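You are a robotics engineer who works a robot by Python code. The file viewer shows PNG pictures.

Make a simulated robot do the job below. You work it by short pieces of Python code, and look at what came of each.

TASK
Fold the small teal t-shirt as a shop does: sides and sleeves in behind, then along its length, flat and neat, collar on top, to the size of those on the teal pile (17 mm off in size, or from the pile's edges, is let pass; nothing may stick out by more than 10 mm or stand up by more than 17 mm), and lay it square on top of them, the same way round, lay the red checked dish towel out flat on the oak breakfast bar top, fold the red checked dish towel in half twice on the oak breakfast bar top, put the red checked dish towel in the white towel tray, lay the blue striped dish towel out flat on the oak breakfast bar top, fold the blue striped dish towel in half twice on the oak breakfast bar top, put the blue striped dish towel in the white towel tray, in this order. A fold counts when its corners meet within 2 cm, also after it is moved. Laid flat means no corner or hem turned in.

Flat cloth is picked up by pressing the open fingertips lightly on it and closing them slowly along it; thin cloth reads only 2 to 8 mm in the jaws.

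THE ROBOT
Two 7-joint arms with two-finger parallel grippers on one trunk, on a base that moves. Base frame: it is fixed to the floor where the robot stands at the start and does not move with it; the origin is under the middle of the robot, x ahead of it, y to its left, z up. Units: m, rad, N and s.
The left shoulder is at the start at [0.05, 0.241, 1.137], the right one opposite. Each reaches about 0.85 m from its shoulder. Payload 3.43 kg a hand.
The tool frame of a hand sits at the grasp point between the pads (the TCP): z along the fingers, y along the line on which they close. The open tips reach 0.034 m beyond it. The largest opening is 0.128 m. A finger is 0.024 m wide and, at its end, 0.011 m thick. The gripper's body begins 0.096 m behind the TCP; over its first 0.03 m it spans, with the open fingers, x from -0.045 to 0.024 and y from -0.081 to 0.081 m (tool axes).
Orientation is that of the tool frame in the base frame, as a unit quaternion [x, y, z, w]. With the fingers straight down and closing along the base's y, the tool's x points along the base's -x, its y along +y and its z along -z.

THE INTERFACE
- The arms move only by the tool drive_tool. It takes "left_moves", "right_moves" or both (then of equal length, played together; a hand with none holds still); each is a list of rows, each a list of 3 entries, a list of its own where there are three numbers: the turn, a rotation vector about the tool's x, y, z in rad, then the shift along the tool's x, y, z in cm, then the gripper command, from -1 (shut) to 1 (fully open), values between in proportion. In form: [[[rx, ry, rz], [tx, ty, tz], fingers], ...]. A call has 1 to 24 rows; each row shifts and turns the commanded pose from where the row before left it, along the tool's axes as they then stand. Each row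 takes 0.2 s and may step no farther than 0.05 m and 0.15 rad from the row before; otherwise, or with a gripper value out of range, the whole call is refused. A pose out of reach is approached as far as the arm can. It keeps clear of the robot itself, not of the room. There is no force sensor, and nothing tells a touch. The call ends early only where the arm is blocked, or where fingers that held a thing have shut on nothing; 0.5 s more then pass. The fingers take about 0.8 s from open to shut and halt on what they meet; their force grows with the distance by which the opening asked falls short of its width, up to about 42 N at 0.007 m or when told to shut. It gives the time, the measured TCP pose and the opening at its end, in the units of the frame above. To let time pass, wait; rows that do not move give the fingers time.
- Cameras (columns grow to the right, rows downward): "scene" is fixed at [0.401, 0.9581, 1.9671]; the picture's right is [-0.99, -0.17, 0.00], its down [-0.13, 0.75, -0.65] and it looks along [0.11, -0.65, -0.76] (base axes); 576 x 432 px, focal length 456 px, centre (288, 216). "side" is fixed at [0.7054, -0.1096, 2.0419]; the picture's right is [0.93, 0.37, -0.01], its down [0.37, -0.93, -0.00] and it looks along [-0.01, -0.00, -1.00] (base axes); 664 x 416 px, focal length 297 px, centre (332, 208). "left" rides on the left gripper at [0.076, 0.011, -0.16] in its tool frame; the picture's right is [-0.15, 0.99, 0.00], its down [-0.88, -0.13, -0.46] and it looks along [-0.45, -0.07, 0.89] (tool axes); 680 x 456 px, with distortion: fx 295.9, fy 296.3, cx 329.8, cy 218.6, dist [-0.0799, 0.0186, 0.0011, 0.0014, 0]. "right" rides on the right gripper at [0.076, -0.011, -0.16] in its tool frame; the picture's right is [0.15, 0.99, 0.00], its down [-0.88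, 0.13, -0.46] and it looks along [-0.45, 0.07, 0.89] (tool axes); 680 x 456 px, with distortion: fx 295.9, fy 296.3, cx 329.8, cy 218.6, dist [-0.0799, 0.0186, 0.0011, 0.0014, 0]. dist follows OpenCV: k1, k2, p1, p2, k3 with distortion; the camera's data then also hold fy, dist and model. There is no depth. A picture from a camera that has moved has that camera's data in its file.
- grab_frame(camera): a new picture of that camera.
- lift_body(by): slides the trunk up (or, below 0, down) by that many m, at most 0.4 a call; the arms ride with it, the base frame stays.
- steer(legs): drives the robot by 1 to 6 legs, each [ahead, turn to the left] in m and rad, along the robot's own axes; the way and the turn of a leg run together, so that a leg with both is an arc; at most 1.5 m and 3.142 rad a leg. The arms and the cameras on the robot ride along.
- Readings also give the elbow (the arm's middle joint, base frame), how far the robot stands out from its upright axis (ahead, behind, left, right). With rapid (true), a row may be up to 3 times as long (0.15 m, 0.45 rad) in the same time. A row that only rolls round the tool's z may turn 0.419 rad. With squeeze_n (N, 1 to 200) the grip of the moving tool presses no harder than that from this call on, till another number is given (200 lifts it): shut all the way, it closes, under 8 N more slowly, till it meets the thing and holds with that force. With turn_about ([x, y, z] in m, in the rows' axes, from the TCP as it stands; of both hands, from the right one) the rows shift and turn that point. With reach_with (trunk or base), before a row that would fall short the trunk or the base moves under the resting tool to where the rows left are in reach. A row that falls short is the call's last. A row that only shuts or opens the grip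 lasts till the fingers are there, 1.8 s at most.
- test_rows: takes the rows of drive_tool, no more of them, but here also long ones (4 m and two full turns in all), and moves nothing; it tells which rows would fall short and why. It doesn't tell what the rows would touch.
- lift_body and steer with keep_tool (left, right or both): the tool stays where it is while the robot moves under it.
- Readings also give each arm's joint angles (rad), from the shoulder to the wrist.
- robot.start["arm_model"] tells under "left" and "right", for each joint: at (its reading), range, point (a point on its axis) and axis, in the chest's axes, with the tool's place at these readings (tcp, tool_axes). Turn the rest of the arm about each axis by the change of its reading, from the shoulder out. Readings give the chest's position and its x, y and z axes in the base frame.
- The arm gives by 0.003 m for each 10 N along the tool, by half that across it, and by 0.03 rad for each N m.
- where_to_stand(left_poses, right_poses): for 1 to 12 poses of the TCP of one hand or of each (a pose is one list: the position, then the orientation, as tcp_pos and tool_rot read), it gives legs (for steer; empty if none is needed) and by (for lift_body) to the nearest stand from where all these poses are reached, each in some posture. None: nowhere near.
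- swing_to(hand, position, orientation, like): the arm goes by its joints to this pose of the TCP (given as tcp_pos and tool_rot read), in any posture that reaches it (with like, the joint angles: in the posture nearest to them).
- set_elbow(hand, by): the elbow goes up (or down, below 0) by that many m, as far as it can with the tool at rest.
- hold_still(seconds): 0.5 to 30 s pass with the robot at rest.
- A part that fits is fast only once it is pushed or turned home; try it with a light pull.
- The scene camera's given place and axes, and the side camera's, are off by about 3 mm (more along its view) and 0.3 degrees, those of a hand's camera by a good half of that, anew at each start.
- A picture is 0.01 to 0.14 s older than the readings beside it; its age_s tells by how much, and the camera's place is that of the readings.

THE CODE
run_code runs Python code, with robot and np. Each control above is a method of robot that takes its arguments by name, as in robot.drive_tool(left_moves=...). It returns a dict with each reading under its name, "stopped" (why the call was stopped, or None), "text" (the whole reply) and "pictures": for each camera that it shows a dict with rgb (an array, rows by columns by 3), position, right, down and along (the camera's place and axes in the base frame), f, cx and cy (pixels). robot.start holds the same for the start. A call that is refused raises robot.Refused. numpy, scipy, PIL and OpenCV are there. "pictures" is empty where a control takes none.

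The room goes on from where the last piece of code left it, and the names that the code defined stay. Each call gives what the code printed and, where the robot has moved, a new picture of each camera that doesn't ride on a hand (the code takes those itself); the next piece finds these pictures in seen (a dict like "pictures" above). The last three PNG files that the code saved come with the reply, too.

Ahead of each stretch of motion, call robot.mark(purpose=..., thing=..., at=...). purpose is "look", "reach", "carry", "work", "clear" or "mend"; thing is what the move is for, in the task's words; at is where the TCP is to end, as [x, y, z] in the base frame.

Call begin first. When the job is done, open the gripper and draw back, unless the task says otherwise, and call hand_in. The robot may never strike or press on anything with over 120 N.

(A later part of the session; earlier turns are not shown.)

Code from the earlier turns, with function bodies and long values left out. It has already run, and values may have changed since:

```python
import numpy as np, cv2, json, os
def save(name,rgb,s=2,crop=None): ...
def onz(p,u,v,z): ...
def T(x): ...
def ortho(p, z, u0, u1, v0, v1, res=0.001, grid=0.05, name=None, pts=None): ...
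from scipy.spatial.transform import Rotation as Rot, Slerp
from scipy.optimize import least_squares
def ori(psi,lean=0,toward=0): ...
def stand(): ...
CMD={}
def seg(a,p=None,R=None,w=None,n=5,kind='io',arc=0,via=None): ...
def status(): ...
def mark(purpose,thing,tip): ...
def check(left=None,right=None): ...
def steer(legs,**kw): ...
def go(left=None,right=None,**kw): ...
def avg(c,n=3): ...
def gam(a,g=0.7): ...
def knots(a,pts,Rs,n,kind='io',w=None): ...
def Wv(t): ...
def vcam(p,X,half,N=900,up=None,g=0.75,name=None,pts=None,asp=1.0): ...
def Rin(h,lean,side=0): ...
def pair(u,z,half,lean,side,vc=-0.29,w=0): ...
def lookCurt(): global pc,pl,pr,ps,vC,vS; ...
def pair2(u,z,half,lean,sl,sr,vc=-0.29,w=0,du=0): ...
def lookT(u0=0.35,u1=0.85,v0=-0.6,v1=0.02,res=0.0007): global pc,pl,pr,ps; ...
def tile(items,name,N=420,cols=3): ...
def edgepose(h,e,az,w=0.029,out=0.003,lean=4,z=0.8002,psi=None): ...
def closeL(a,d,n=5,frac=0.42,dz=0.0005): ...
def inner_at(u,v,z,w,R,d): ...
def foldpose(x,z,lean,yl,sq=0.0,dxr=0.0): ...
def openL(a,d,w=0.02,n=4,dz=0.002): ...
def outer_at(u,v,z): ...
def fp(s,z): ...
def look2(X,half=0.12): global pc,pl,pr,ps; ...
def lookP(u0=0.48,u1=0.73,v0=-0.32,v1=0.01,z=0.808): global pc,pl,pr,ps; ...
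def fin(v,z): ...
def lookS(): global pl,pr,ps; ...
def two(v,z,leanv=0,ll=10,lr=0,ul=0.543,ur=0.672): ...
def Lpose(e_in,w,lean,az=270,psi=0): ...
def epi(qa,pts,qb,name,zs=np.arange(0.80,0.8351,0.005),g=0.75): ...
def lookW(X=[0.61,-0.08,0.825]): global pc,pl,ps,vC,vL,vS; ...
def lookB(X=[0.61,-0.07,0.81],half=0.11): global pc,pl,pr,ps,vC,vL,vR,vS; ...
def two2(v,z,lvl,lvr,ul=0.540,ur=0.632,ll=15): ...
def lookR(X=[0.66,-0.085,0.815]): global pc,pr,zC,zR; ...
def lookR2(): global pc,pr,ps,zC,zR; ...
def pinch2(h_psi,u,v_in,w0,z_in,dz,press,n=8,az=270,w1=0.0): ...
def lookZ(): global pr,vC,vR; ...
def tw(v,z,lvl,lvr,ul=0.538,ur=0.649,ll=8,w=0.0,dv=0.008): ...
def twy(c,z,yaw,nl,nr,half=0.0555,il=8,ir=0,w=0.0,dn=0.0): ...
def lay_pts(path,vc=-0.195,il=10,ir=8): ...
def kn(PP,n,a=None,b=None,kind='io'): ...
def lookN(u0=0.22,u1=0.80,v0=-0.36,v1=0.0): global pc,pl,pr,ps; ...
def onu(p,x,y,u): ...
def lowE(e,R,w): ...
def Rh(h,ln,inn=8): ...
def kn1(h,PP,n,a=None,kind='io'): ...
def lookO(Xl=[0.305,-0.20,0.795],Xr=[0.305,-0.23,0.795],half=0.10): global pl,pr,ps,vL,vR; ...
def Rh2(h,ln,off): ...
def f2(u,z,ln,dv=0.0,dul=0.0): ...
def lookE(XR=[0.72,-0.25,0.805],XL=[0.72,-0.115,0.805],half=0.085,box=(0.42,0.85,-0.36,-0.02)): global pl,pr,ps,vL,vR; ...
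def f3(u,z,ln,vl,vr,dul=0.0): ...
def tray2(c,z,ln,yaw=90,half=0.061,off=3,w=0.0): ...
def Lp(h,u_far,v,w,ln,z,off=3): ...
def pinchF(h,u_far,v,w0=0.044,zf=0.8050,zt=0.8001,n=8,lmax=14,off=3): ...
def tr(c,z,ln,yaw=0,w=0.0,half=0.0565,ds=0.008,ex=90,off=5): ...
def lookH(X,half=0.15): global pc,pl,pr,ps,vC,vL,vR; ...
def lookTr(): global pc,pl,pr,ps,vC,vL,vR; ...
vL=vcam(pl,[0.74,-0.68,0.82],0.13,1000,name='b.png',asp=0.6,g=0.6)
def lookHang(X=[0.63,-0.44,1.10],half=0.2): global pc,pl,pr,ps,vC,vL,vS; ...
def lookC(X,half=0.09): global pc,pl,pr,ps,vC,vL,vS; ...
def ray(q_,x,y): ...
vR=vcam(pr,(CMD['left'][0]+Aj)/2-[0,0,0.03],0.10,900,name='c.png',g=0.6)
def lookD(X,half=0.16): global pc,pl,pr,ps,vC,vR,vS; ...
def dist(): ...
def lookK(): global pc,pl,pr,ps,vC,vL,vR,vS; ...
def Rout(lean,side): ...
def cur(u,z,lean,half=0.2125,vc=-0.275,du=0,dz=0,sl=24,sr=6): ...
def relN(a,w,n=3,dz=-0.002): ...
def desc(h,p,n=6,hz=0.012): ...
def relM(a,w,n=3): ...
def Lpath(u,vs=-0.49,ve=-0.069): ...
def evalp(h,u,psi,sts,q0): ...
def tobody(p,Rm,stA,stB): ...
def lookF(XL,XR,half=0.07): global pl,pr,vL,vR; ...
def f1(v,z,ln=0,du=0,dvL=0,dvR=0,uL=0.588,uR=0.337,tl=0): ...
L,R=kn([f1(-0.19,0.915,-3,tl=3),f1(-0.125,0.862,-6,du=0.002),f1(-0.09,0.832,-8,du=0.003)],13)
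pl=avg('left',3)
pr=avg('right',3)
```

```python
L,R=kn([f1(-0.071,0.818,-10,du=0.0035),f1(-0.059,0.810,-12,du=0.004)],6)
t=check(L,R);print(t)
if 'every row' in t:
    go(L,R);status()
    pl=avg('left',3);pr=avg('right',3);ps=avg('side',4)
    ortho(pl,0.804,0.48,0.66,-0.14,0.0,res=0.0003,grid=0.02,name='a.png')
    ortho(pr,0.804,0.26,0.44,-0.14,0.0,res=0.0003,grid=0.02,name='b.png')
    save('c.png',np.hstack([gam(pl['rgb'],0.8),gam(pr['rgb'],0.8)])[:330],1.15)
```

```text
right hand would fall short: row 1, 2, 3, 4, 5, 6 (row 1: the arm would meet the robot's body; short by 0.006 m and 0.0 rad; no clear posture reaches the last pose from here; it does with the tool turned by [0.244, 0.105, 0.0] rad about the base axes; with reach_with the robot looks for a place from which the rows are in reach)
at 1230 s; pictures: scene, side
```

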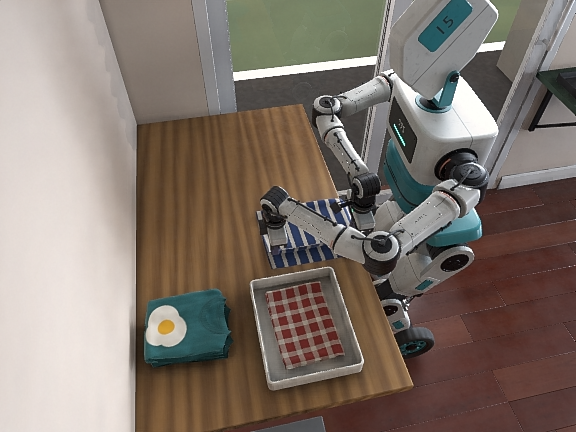

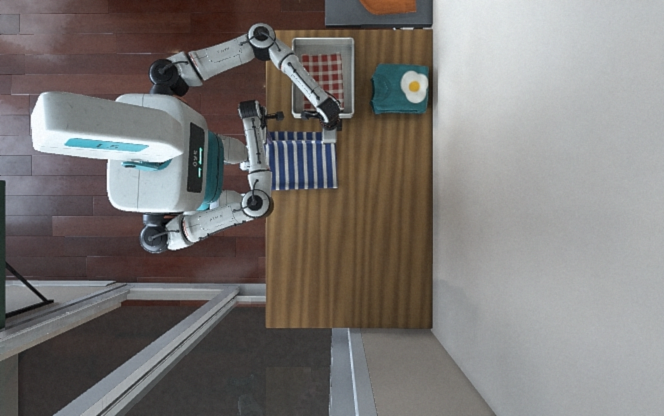

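```python
r=steer([[0.0,0.30]],keep_tool='both');print(stand())
L,R=kn([f1(-0.071,0.818,-10,du=0.0035),f1(-0.059,0.810,-12,du=0.004)],6)
t=check(L,R);print(t)
def look1():
    global pl,pr
    pl=avg('left',3);pr=avg('right',3)
    ortho(pl,0.804,0.48,0.66,-0.14,0.0,res=0.0003,grid=0.02,name='a.png')
    ortho(pr,0.804,0.26,0.44,-0.14,0.0,res=0.0003,grid=0.02,name='b.png')
    save('c.png',np.hstack([gam(pl['rgb'],0.8),gam(pr['rgb'],0.8)])[:330],1.15)
if 'every row' in t:
    go(L,R);look1()
```

```text
[ 0.0435 -0.2104  0.2501]
every row is in reach
left tip [ 0.5919 -0.0592  0.8101] err mm [-0.1 -0.2  0.1] rot err [ 0.006  0.001 -0.001] w 0.0023 q [1.386, 0.11, -1.428, 0.888, 1.531, -1.452, 0.503] elb [0.32 0.13 1.08]
right tip [ 0.3413 -0.0586  0.8108] err mm [0.3 0.4 0.8] rot err [-0.001 -0.    -0.   ] w 0.0017 q [1.489, -0.159, -1.698, 1.501, 1.571, -1.648, -1.222] elb [ 0.42 -0.29  1.11]
stand [ 0.0435 -0.2104  0.2501] chest z 1.1393 t 1235.1
at 1236 s; pictures: scene, side, a.png, b.png, c.png
```

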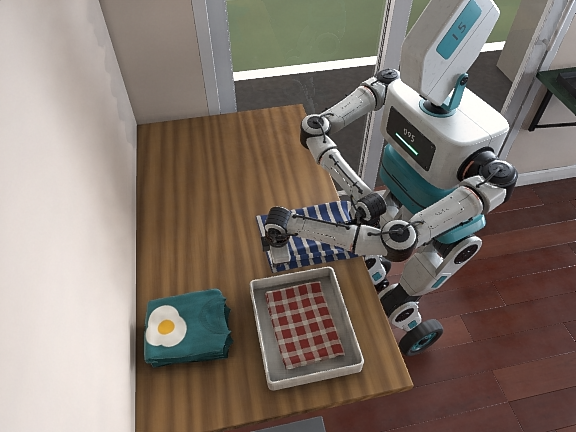

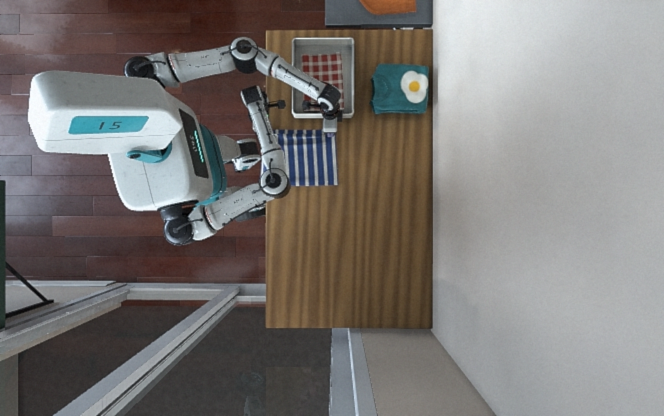

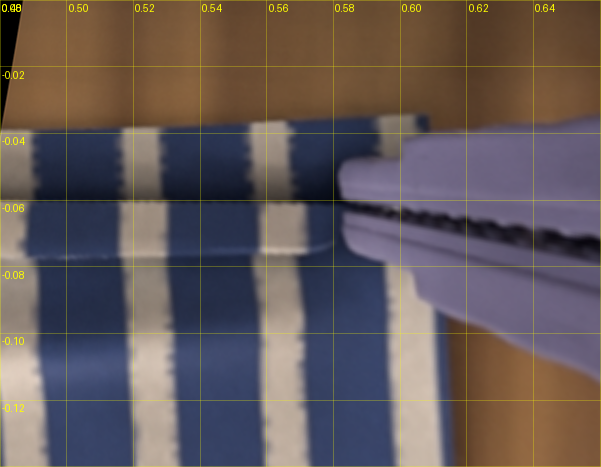

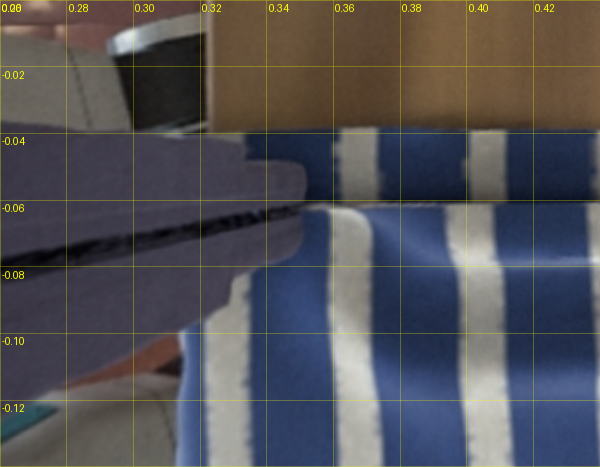

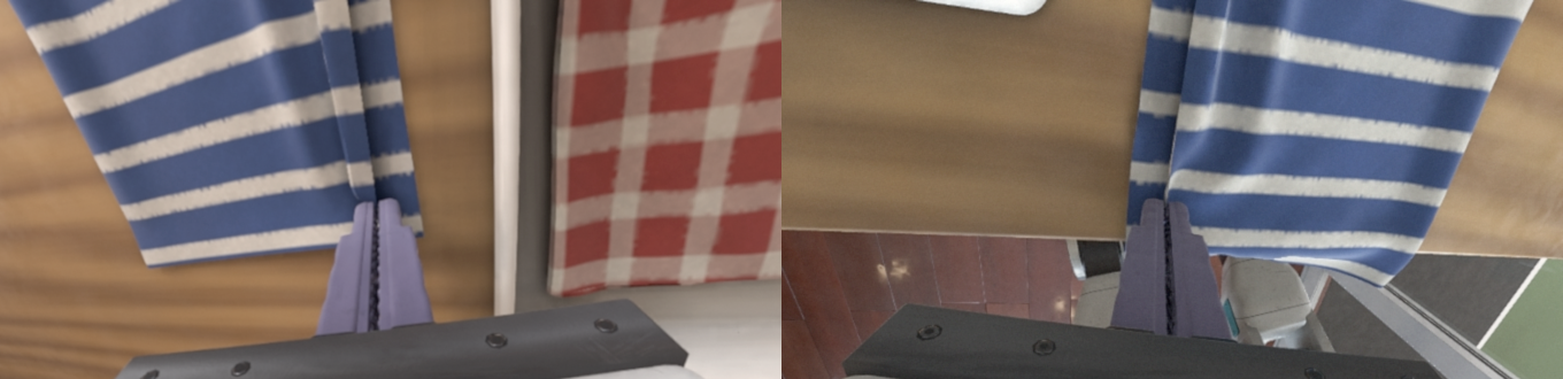

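```python
ps=avg('side',5);pc=avg('scene',6)
ortho(pl,0.805,0.46,0.66,-0.32,0.0,res=0.0005,grid=0.02,name='a.png')
ortho(pr,0.805,0.26,0.46,-0.32,0.0,res=0.0005,grid=0.02,name='b.png')
vcam(pc,[0.47,-0.15,0.81],0.2,900,name='c.png',asp=0.7)
```

```text
at 1236 s; pictures: a.png, b.png, c.png
```

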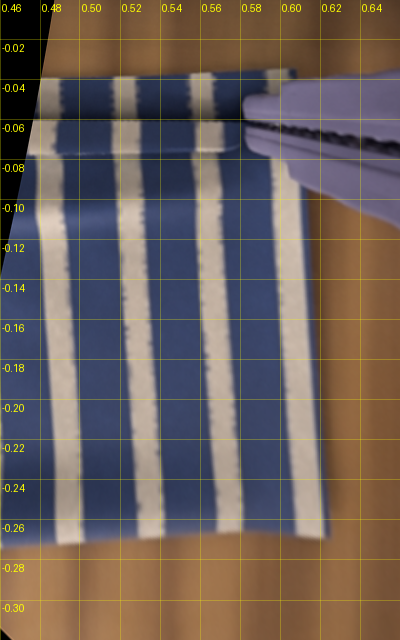

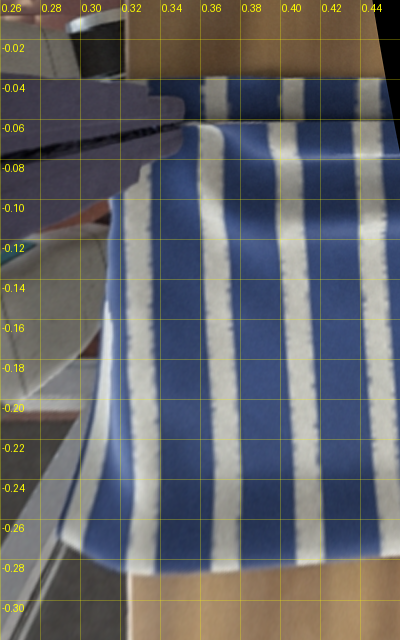

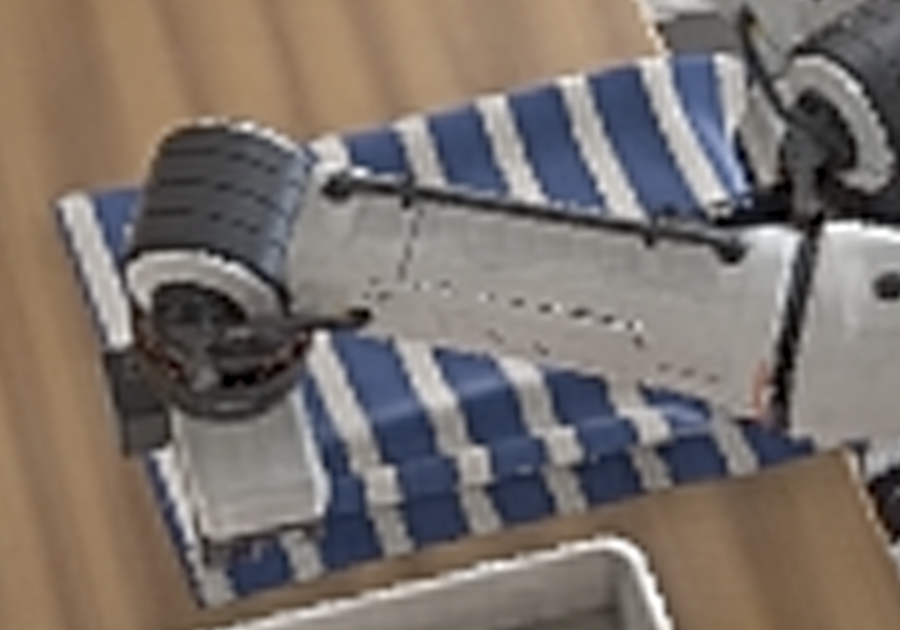

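```python
L,R=kn([f1(-0.054,0.816,-12,du=0.003,dvR=0.001),f1(-0.050,0.809,-12,du=0.003,dvR=0.001)],4)
t=check(L,R);print(t)
if 'every row' in t:
    go(L,R);look1()
```

```text
every row is in reach
left tip [ 0.5905 -0.0502  0.8097] err mm [-0.5 -0.2  0.7] rot err [ 0.006  0.002 -0.003] w 0.0023 q [1.382, 0.133, -1.422, 0.904, 1.529, -1.454, 0.496] elb [0.32 0.13 1.08]
right tip [ 0.3402 -0.0488  0.8104] err mm [0.2 0.2 1.4] rot err [-0.001 -0.    -0.   ] w 0.0017 q [1.485, -0.19, -1.696, 1.456, 1.569, -1.651, -1.236] elb [ 0.42 -0.28  1.11]
stand [ 0.0434 -0.2105  0.2501] chest z 1.1394 t 1236.7
at 1237 s; pictures: scene, side, a.png, b.png, c.png
```

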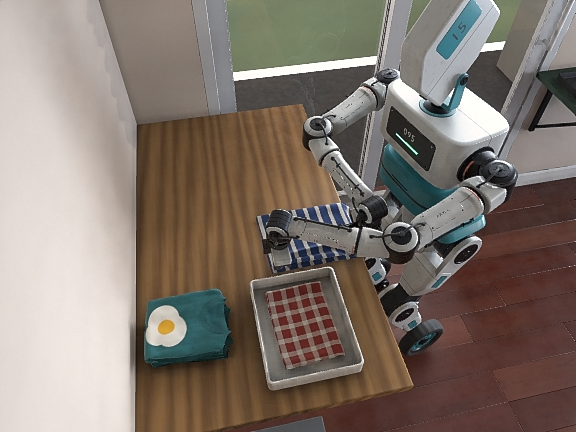

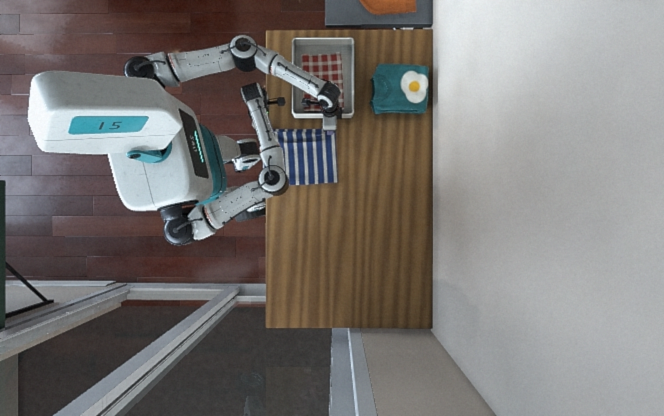

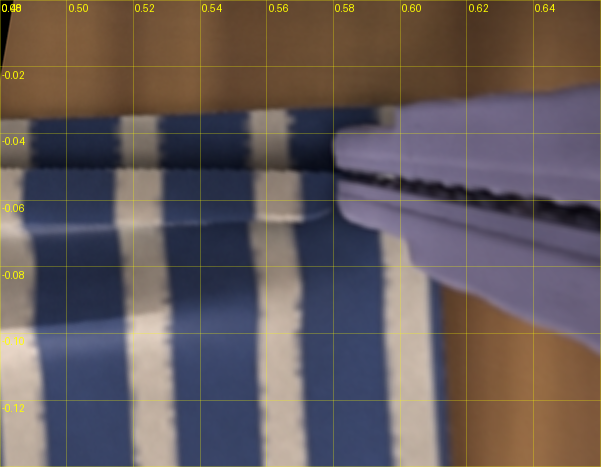

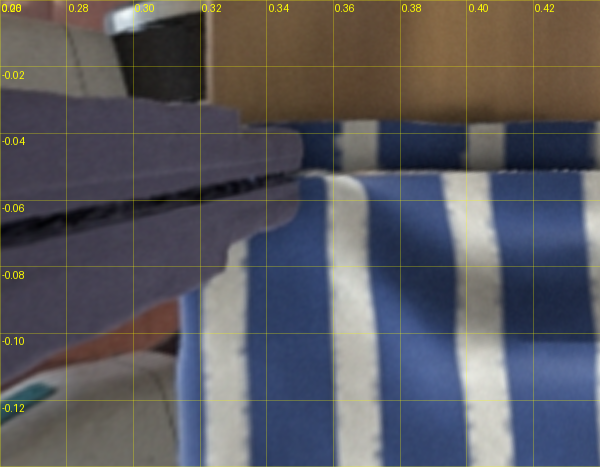

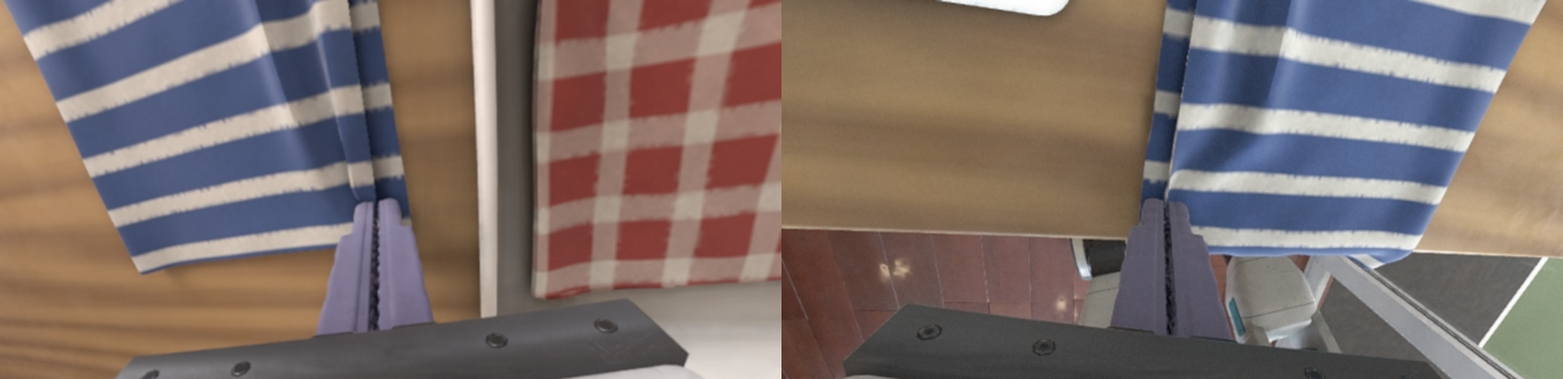

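```python
mark('clear','blue striped dish towel',[0.58,-0.05,0.87])
V_=np.array([0,1.,0])
Lo=openL(CMD['left'],V_,0.026);Ro=openL(CMD['right'],V_,0.026);Lo+=[Lo[-1]];Ro+=[Ro[-1]]
a=Lo[-1];b=Ro[-1]
L2=knots(a,[a[0]+[0,0.002,0.02],a[0]+[-0.005,-0.008,0.062]],[a[1],ori(0,-4,90)],6,w=[0.026,0.028])
R2=knots(b,[b[0]+[0,0.002,0.02],b[0]+[-0.005,-0.008,0.062]],[b[1],ori(175,-2,90)],6,w=[0.026,0.028])
print(check(Lo+L2,Ro+R2))
go(Lo+L2,Ro+R2)
pl=avg('left',3);pr=avg('right',3)
ortho(pl,0.804,0.46,0.66,-0.30,0.0,res=0.0004,grid=0.02,name='a.png')
ortho(pr,0.804,0.26,0.46,-0.30,0.0,res=0.0004,grid=0.02,name='b.png')
save('c.png',np.hstack([gam(pl['rgb'],0.8),gam(pr['rgb'],0.8)])[:330],1.15)
```

```text
every row is in reach
left tip [ 0.5858 -0.0443  0.8736] err mm [-0.2  0.7  0.6] rot err [0.003 0.001 0.002] w 0.0262 q [1.529, 0.105, -1.464, 0.958, 1.532, -1.593, 0.602] elb [0.33 0.13 1.13]
right tip [ 0.3351 -0.044   0.8735] err mm [0.1 0.  0.5] rot err [0.004 0.001 0.005] w 0.0287 q [1.576, -0.056, -1.56, 1.684, 1.59, -1.609, -1.066] elb [ 0.44 -0.32  1.14]
stand [ 0.0435 -0.2104  0.2501] chest z 1.1383 t 1239.6
at 1240 s; pictures: scene, side, a.png, b.png, c.png
```

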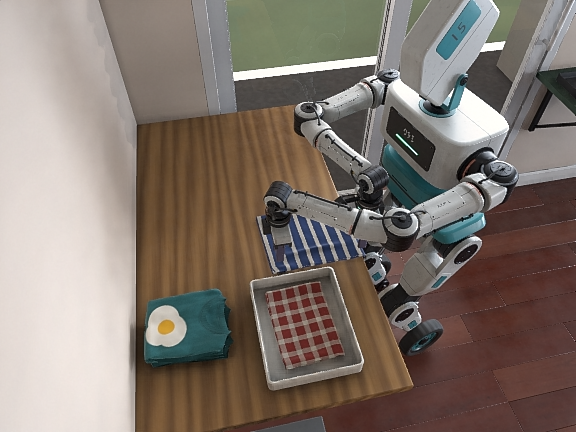

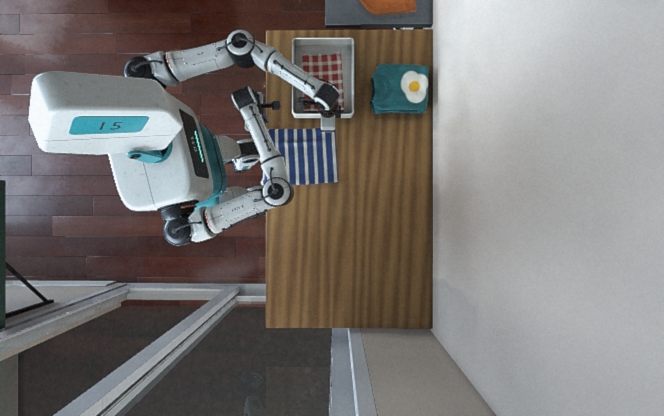

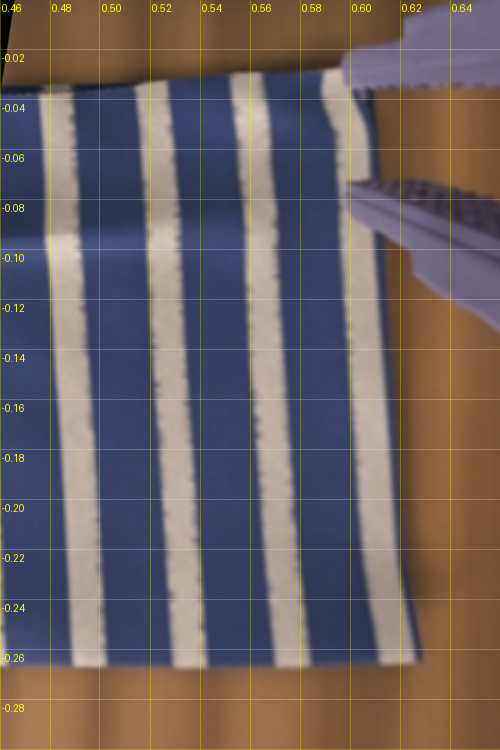

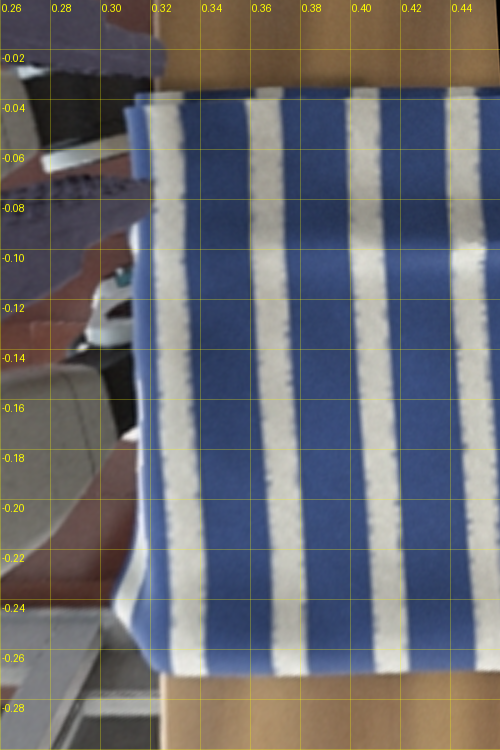

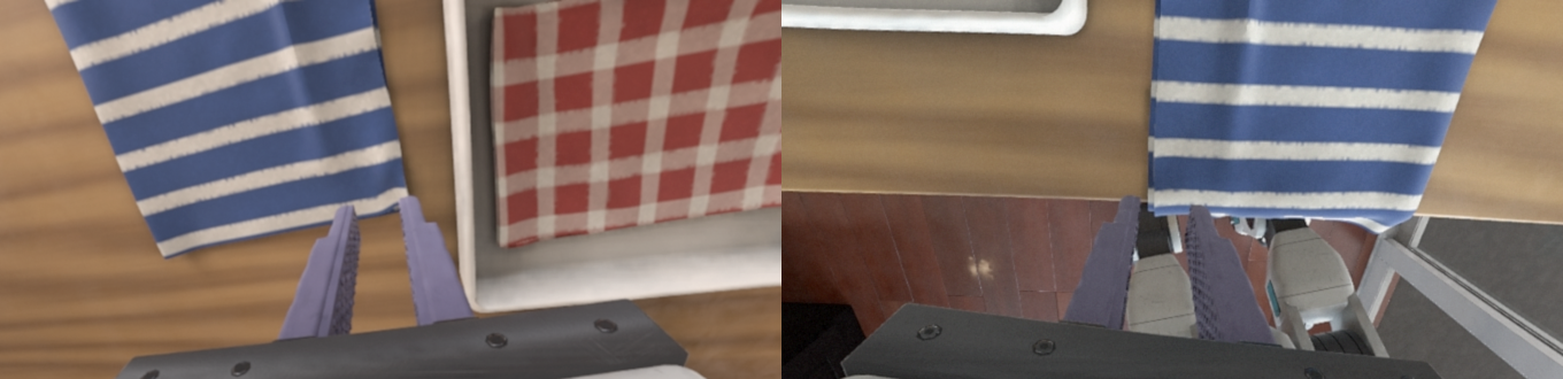

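```python
def drv(st,legs):
    u,v,h=st
    for a,t in legs:
        if abs(t)<1e-6: u+=a*np.cos(h);v+=a*np.sin(h)
        else: u+=a/t*(np.sin(h+t)-np.sin(h));v+=a/t*(np.cos(h)-np.cos(h+t))
        h+=t
    return np.array([u,v,h])
s0=stand();goal=np.array([-0.217,-0.152,0.0])
sol=least_squares(lambda x:np.r_[drv(s0,[[x[0],x[1]],[x[2],x[3]]])-goal,0.01*(x[0]+0.05)],[-0.05,-0.6,-0.2,0.3]).x
print(sol,drv(s0,[sol[:2],sol[2:]]))
mark('reach','blue striped dish towel',[0.305,-0.058,0.806])
steer([sol[:2],sol[2:]]);status()
a=CMD['left'];b=CMD['right']
RL=Rh2('left',80,15);RR=Rh2('right',70,15)
L=knots(a,[[0.35,-0.10,0.872],[0.30,-0.062,0.85],[0.245,-0.056,0.795]],[ori(-45,10,0),Rh2('left',45,12),RL],22,w=[0.04,0.06,0.078])
R=knots(b,[[0.17,-0.20,0.86],[0.22,-0.25,0.83],[0.245,-0.25,0.795]],[ori(125,15,20),Rh2('right',45,15),RR],22,w=[0.03,0.03,0.03])
print(check(L,R))
```

```text
[-0.05   -0.7368 -0.2206  0.4867] [-0.217 -0.152  0.   ]
left tip [ 0.3456 -0.1259  0.8731] err mm [0. 0. 0.] rot err [0. 0. 0.] w 0.0262 q [1.524, 0.105, -1.459, 0.96, 1.531, -1.592, 0.6] elb [0.14 0.1  1.13]
right tip [ 0.1021 -0.0637  0.8734] err mm [0. 0. 0.] rot err [0. 0. 0.] w 0.0287 q [1.574, -0.058, -1.559, 1.682, 1.592, -1.611, -1.066] elb [ 0.14 -0.35  1.14]
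stand [-0.2216 -0.1529  0.0001] chest z 1.1383 t 1243.6
every row is in reach
at 1244 s; pictures: scene, side
```

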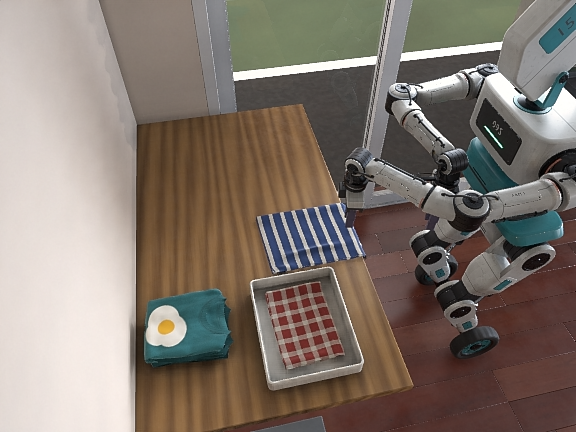

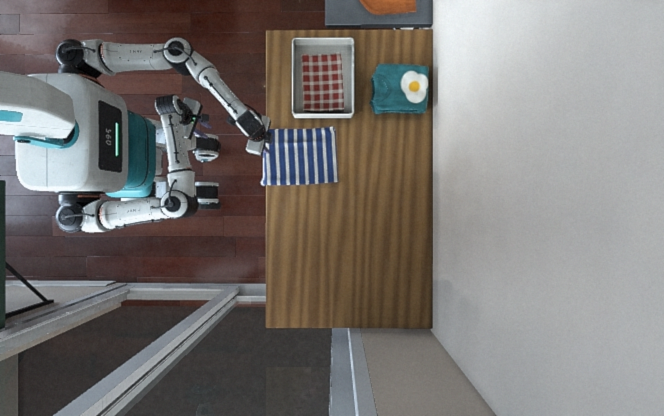

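```python
go(L,R)
def lookO2(Xl=[0.305,-0.06,0.79],Xr=[0.305,-0.245,0.795],half=0.07):
    global pr,pl,vR,vL
    pr=avg('right',4);pl=avg('left',4)
    vL=vcam(pl,Xl,half,900,name='a.png',asp=0.75)
    vR=vcam(pr,Xr,half,900,name='b.png',asp=0.75)
    save('c.png',np.hstack([gam(pl['rgb'],0.8),gam(pr['rgb'],0.8)])[:330],1.15)
lookO2()
print(T(pl['position']),T(pr['position']))
```

```text
left tip [ 0.2441 -0.0562  0.795 ] err mm [-0.9 -0.2  0. ] rot err [-0.002  0.    -0.003] w 0.0783 q [0.965, 0.686, -2.124, 2.065, -0.848, -1.428, 0.49] elb [0.03 0.27 0.99]
right tip [ 0.2446 -0.2496  0.7949] err mm [-0.4  0.4 -0.1] rot err [ 0.     0.003 -0.001] w 0.0287 q [0.869, 0.803, -1.876, 2.19, -0.637, -1.264, 0.304] elb [ 0.   -0.6   0.99]
stand [-0.222  -0.1528  0.0001] chest z 1.1383 t 1250.1
[0.0813 0.0677 0.8355] [ 0.0912 -0.3729  0.8626]
at 1250 s; pictures: scene, side, a.png, b.png, c.png
```

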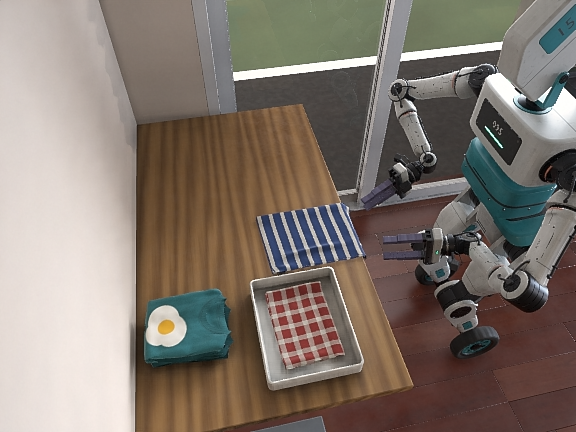

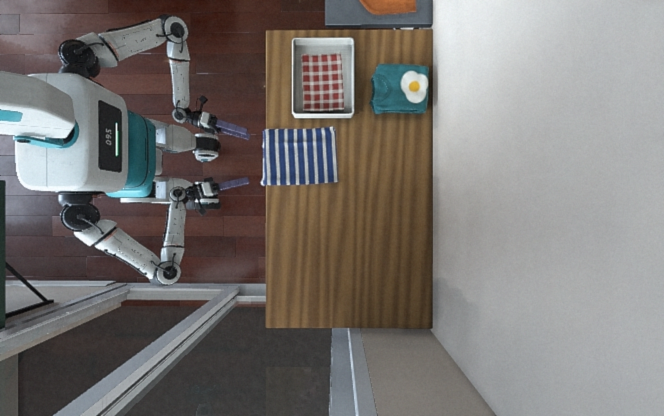

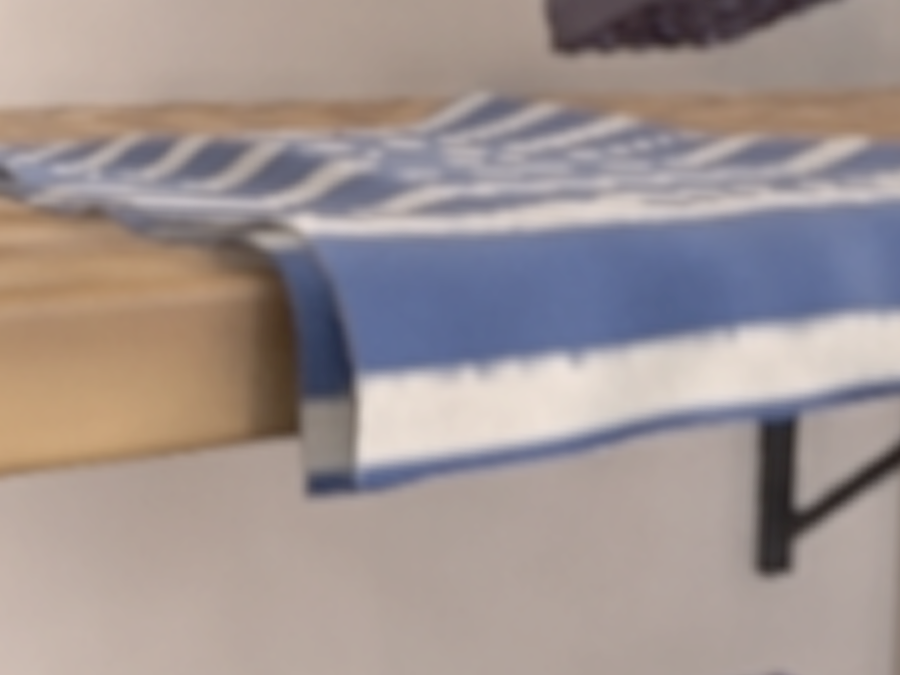

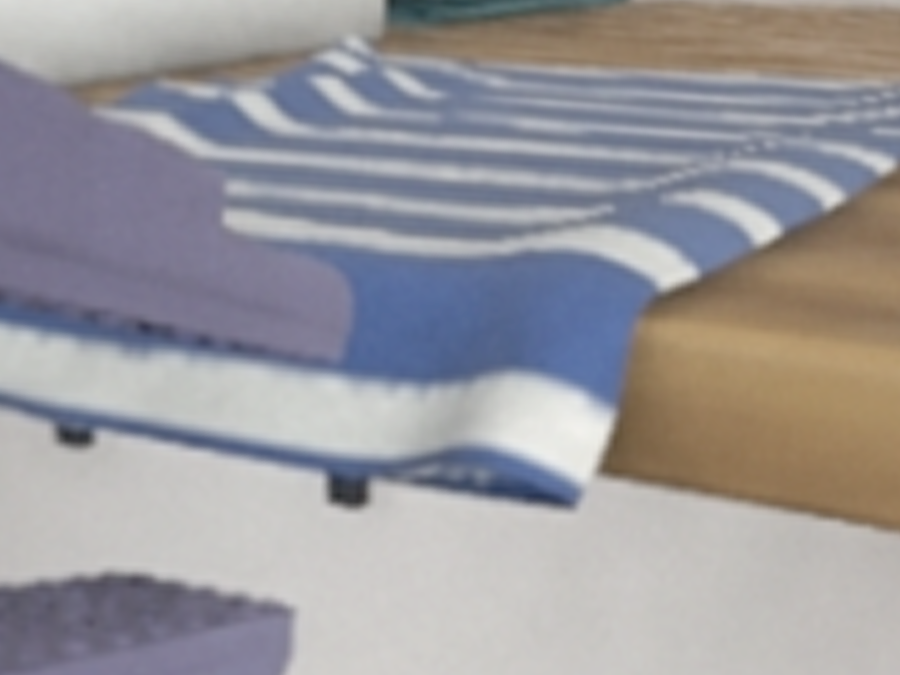

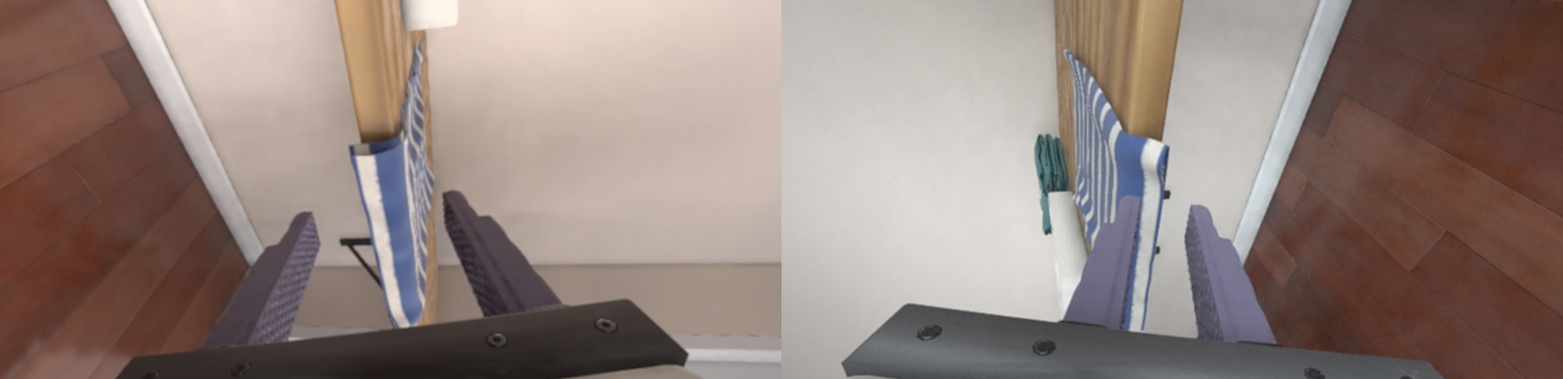

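```python
for nm,x,y in [('lower corner',308,495),('top corner',357,490),('top hem',600,440),('top hem2',880,403),('table bottom',250,440)]:
    print(nm,onu(vL,x,y,0.310).round(4),onu(vL,x,y,0.318).round(4))
for nm,x,y in [('crease tip',578,507),('hem bulge',470,447),('hem',330,472),('hem2',100,420),('table bottom',650,480)]:
    print(nm,onu(vR,x,y,0.298).round(4),onu(vR,x,y,0.306).round(4),onu(vR,x,y,0.318).round(4))
ps=avg('side',6)
ortho(ps,0.802,0.24,0.68,-0.32,0.0,res=0.0005,grid=0.02,name='a.png')
```

```text
lower corner [ 0.31   -0.0377  0.7666] [ 0.318  -0.0414  0.7641]
top corner [ 0.31   -0.0461  0.7662] [ 0.318  -0.0501  0.7638]
top hem [ 0.31   -0.0922  0.7688] [ 0.318  -0.0977  0.7664]
top hem2 [ 0.31   -0.1561  0.7683] [ 0.318  -0.1639  0.7659]
table bottom [ 0.31   -0.0282  0.7764] [ 0.318  -0.0316  0.7743]
crease tip [ 0.298  -0.2712  0.7744] [ 0.306  -0.2673  0.771 ] [ 0.318  -0.2614  0.7658]
hem bulge [ 0.298  -0.2527  0.7805] [ 0.306  -0.2481  0.7773] [ 0.318  -0.2411  0.7725]
hem [ 0.298  -0.2266  0.7716] [ 0.306  -0.221   0.7681] [ 0.318  -0.2125  0.7628]
hem2 [ 0.298  -0.1775  0.7722] [ 0.306  -0.1699  0.7687] [ 0.318  -0.1586  0.7635]
table bottom [ 0.298  -0.2825  0.7807] [ 0.306  -0.279   0.7776] [ 0.318  -0.2738  0.7728]
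at 1250 s; pictures: a.png
```

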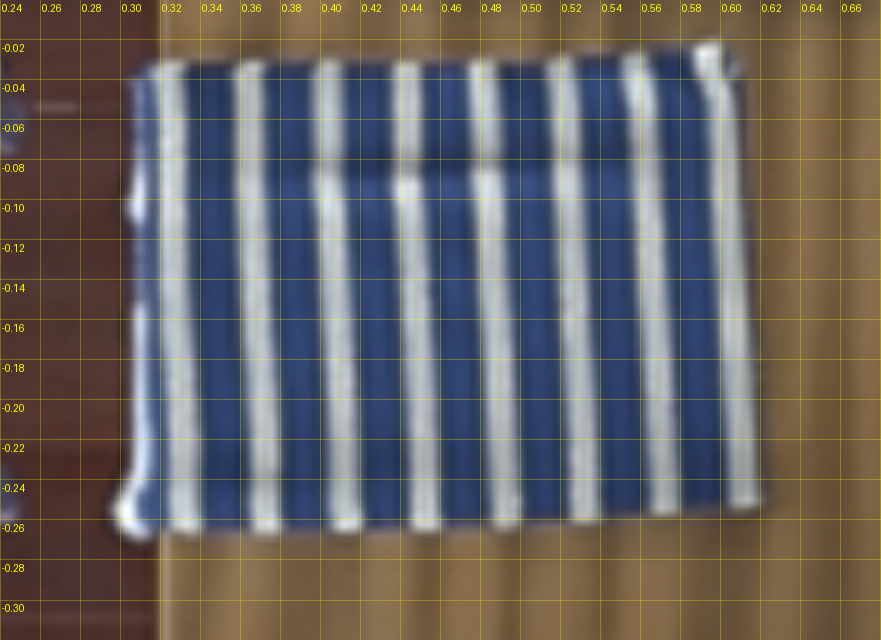

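```python
RL=Rh2('left',80,15);RR=Rh2('right',80,15)
def scoop(h,v,Rm,dz=0):
    pre=knots(CMD[h],[lowE([0.275,v,0.753],Rm,0.078)[0],lowE([0.323,v,0.759+dz],Rm,0.078)[0]],[Rm,Rm],8,w=[0.078,0.078])
    E=[(0.322,0.765+dz,0.078),(0.319,0.7685+dz,0.078),(0.314,0.772+dz,0.078),(0.309,0.776+dz,0.074),(0.305,0.781+dz/2,0.066),(0.302,0.787,0.055),(0.302,0.793,0.043),(0.305,0.798,0.032),(0.307,0.7995,0.026)]
    return pre+[lowE([u,v,z],Rm,w) for u,z,w in E]
L=scoop('left',-0.063,RL);R=scoop('right',-0.243,RR,0.001)
print(check(L,R))
go(L,R);lookO2([0.30,-0.06,0.80],[0.30,-0.245,0.80],0.06)
```

```text
every row is in reach
left tip [ 0.3088 -0.0629  0.8119] err mm [-0.4  0.1 -0.4] rot err [0.001 0.001 0.   ] w 0.026 q [1.075, 0.661, -2.051, 1.974, -0.707, -1.286, 0.503] elb [0.05 0.27 1.01]
right tip [ 0.3091 -0.2426  0.8126] err mm [-0.1  0.4  0.3] rot err [ 0.002 -0.002 -0.004] w 0.0256 q [0.89, 0.726, -1.831, 1.979, -0.771, -1.192, 0.387] elb [ 0.02 -0.58  0.98]
stand [-0.222  -0.1528  0.0001] chest z 1.1386 t 1253.9
at 1254 s; pictures: scene, side, a.png, b.png, c.png
```

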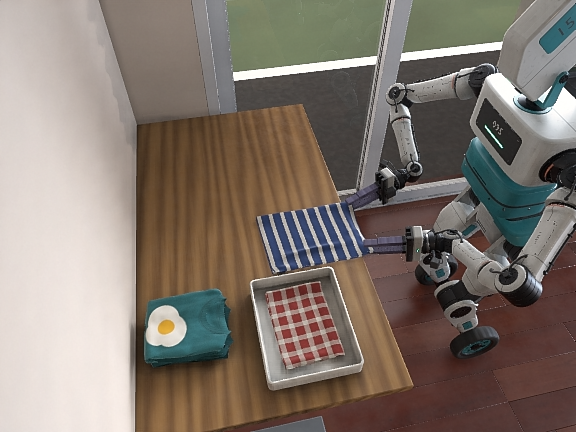

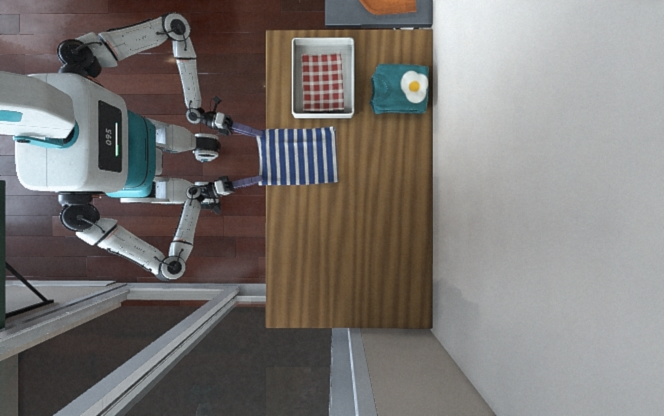

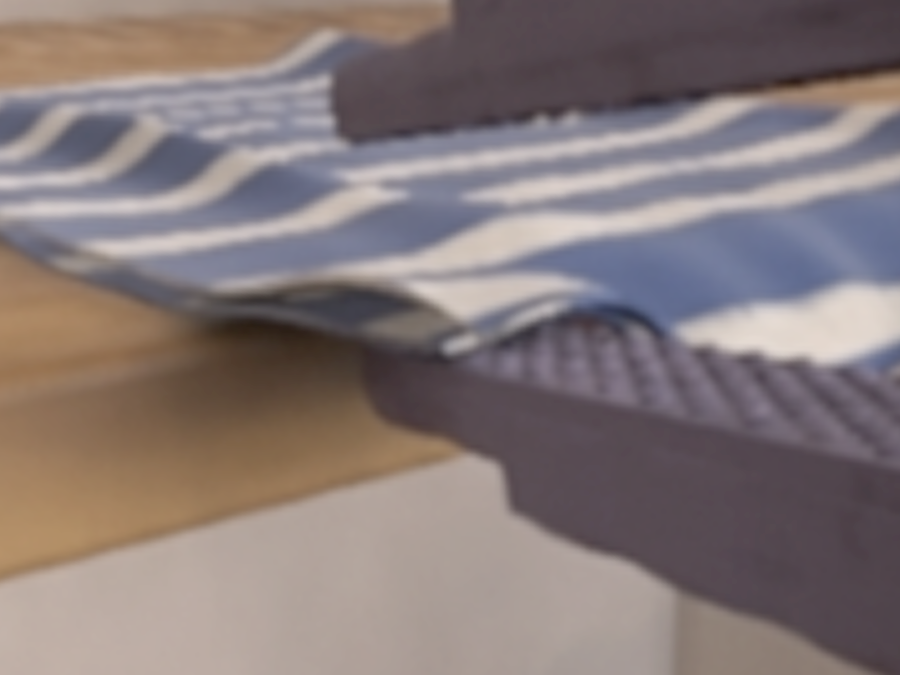

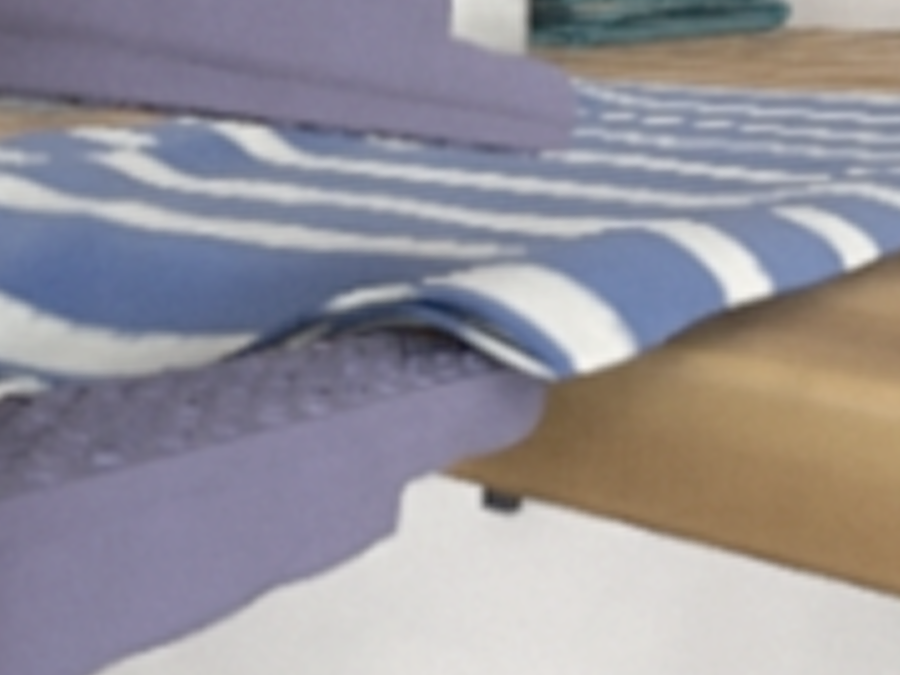

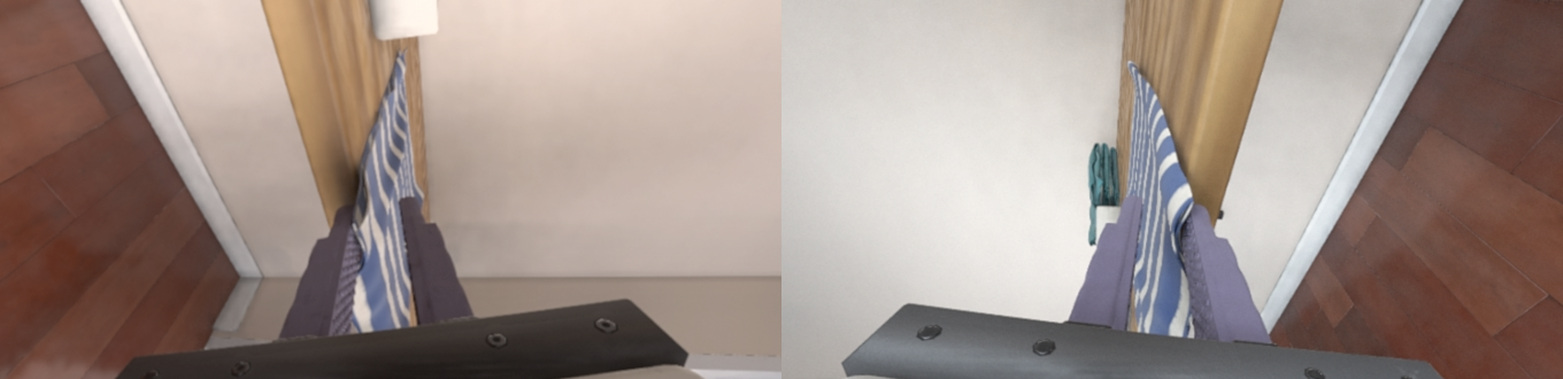

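```python
print('L',T(onz(vL,445,357,0.803)).round(4),T(onz(vL,590,308,0.8065)).round(4),'R',T(onz(vR,555,378,0.800)).round(4),T(onz(vR,400,315,0.806)).round(4))
L=seg(CMD['left'],[0.310,-0.063,0.8065],RL,0.0,n=4,kind='l');R=seg(CMD['right'],[0.311,-0.243,0.8065],RR,0.0,n=4,kind='l')
go(L+[L[-1]],R+[R[-1]]);lookO2([0.30,-0.06,0.80],[0.30,-0.245,0.80],0.06)
ps=avg('side',6)
ortho(ps,0.802,0.24,0.68,-0.32,0.0,res=0.0005,grid=0.02,name='c.png')
```

```text
L [ 0.2464 -0.1501  0.803 ] [ 0.2357 -0.1681  0.8065] R [ 0.1718 -0.3569  0.8   ] [ 0.1738 -0.3366  0.806 ]
left tip [ 0.3095 -0.0626  0.8065] err mm [-0.5  0.4  0. ] rot err [ 0.     0.003 -0.001] w 0.0027 q [1.065, 0.656, -2.051, 1.957, -0.717, -1.281, 0.513] elb [0.05 0.27 1.01]
right tip [ 0.3108 -0.2419  0.8061] err mm [-0.2  1.1 -0.4] rot err [ 0.001 -0.003 -0.003] w 0.0027 q [0.881, 0.716, -1.831, 1.953, -0.784, -1.185, 0.4] elb [ 0.02 -0.58  0.98]
stand [-0.222  -0.1528  0.0001] chest z 1.1386 t 1254.9
at 1255 s; pictures: scene, side, a.png, b.png, c.png
```

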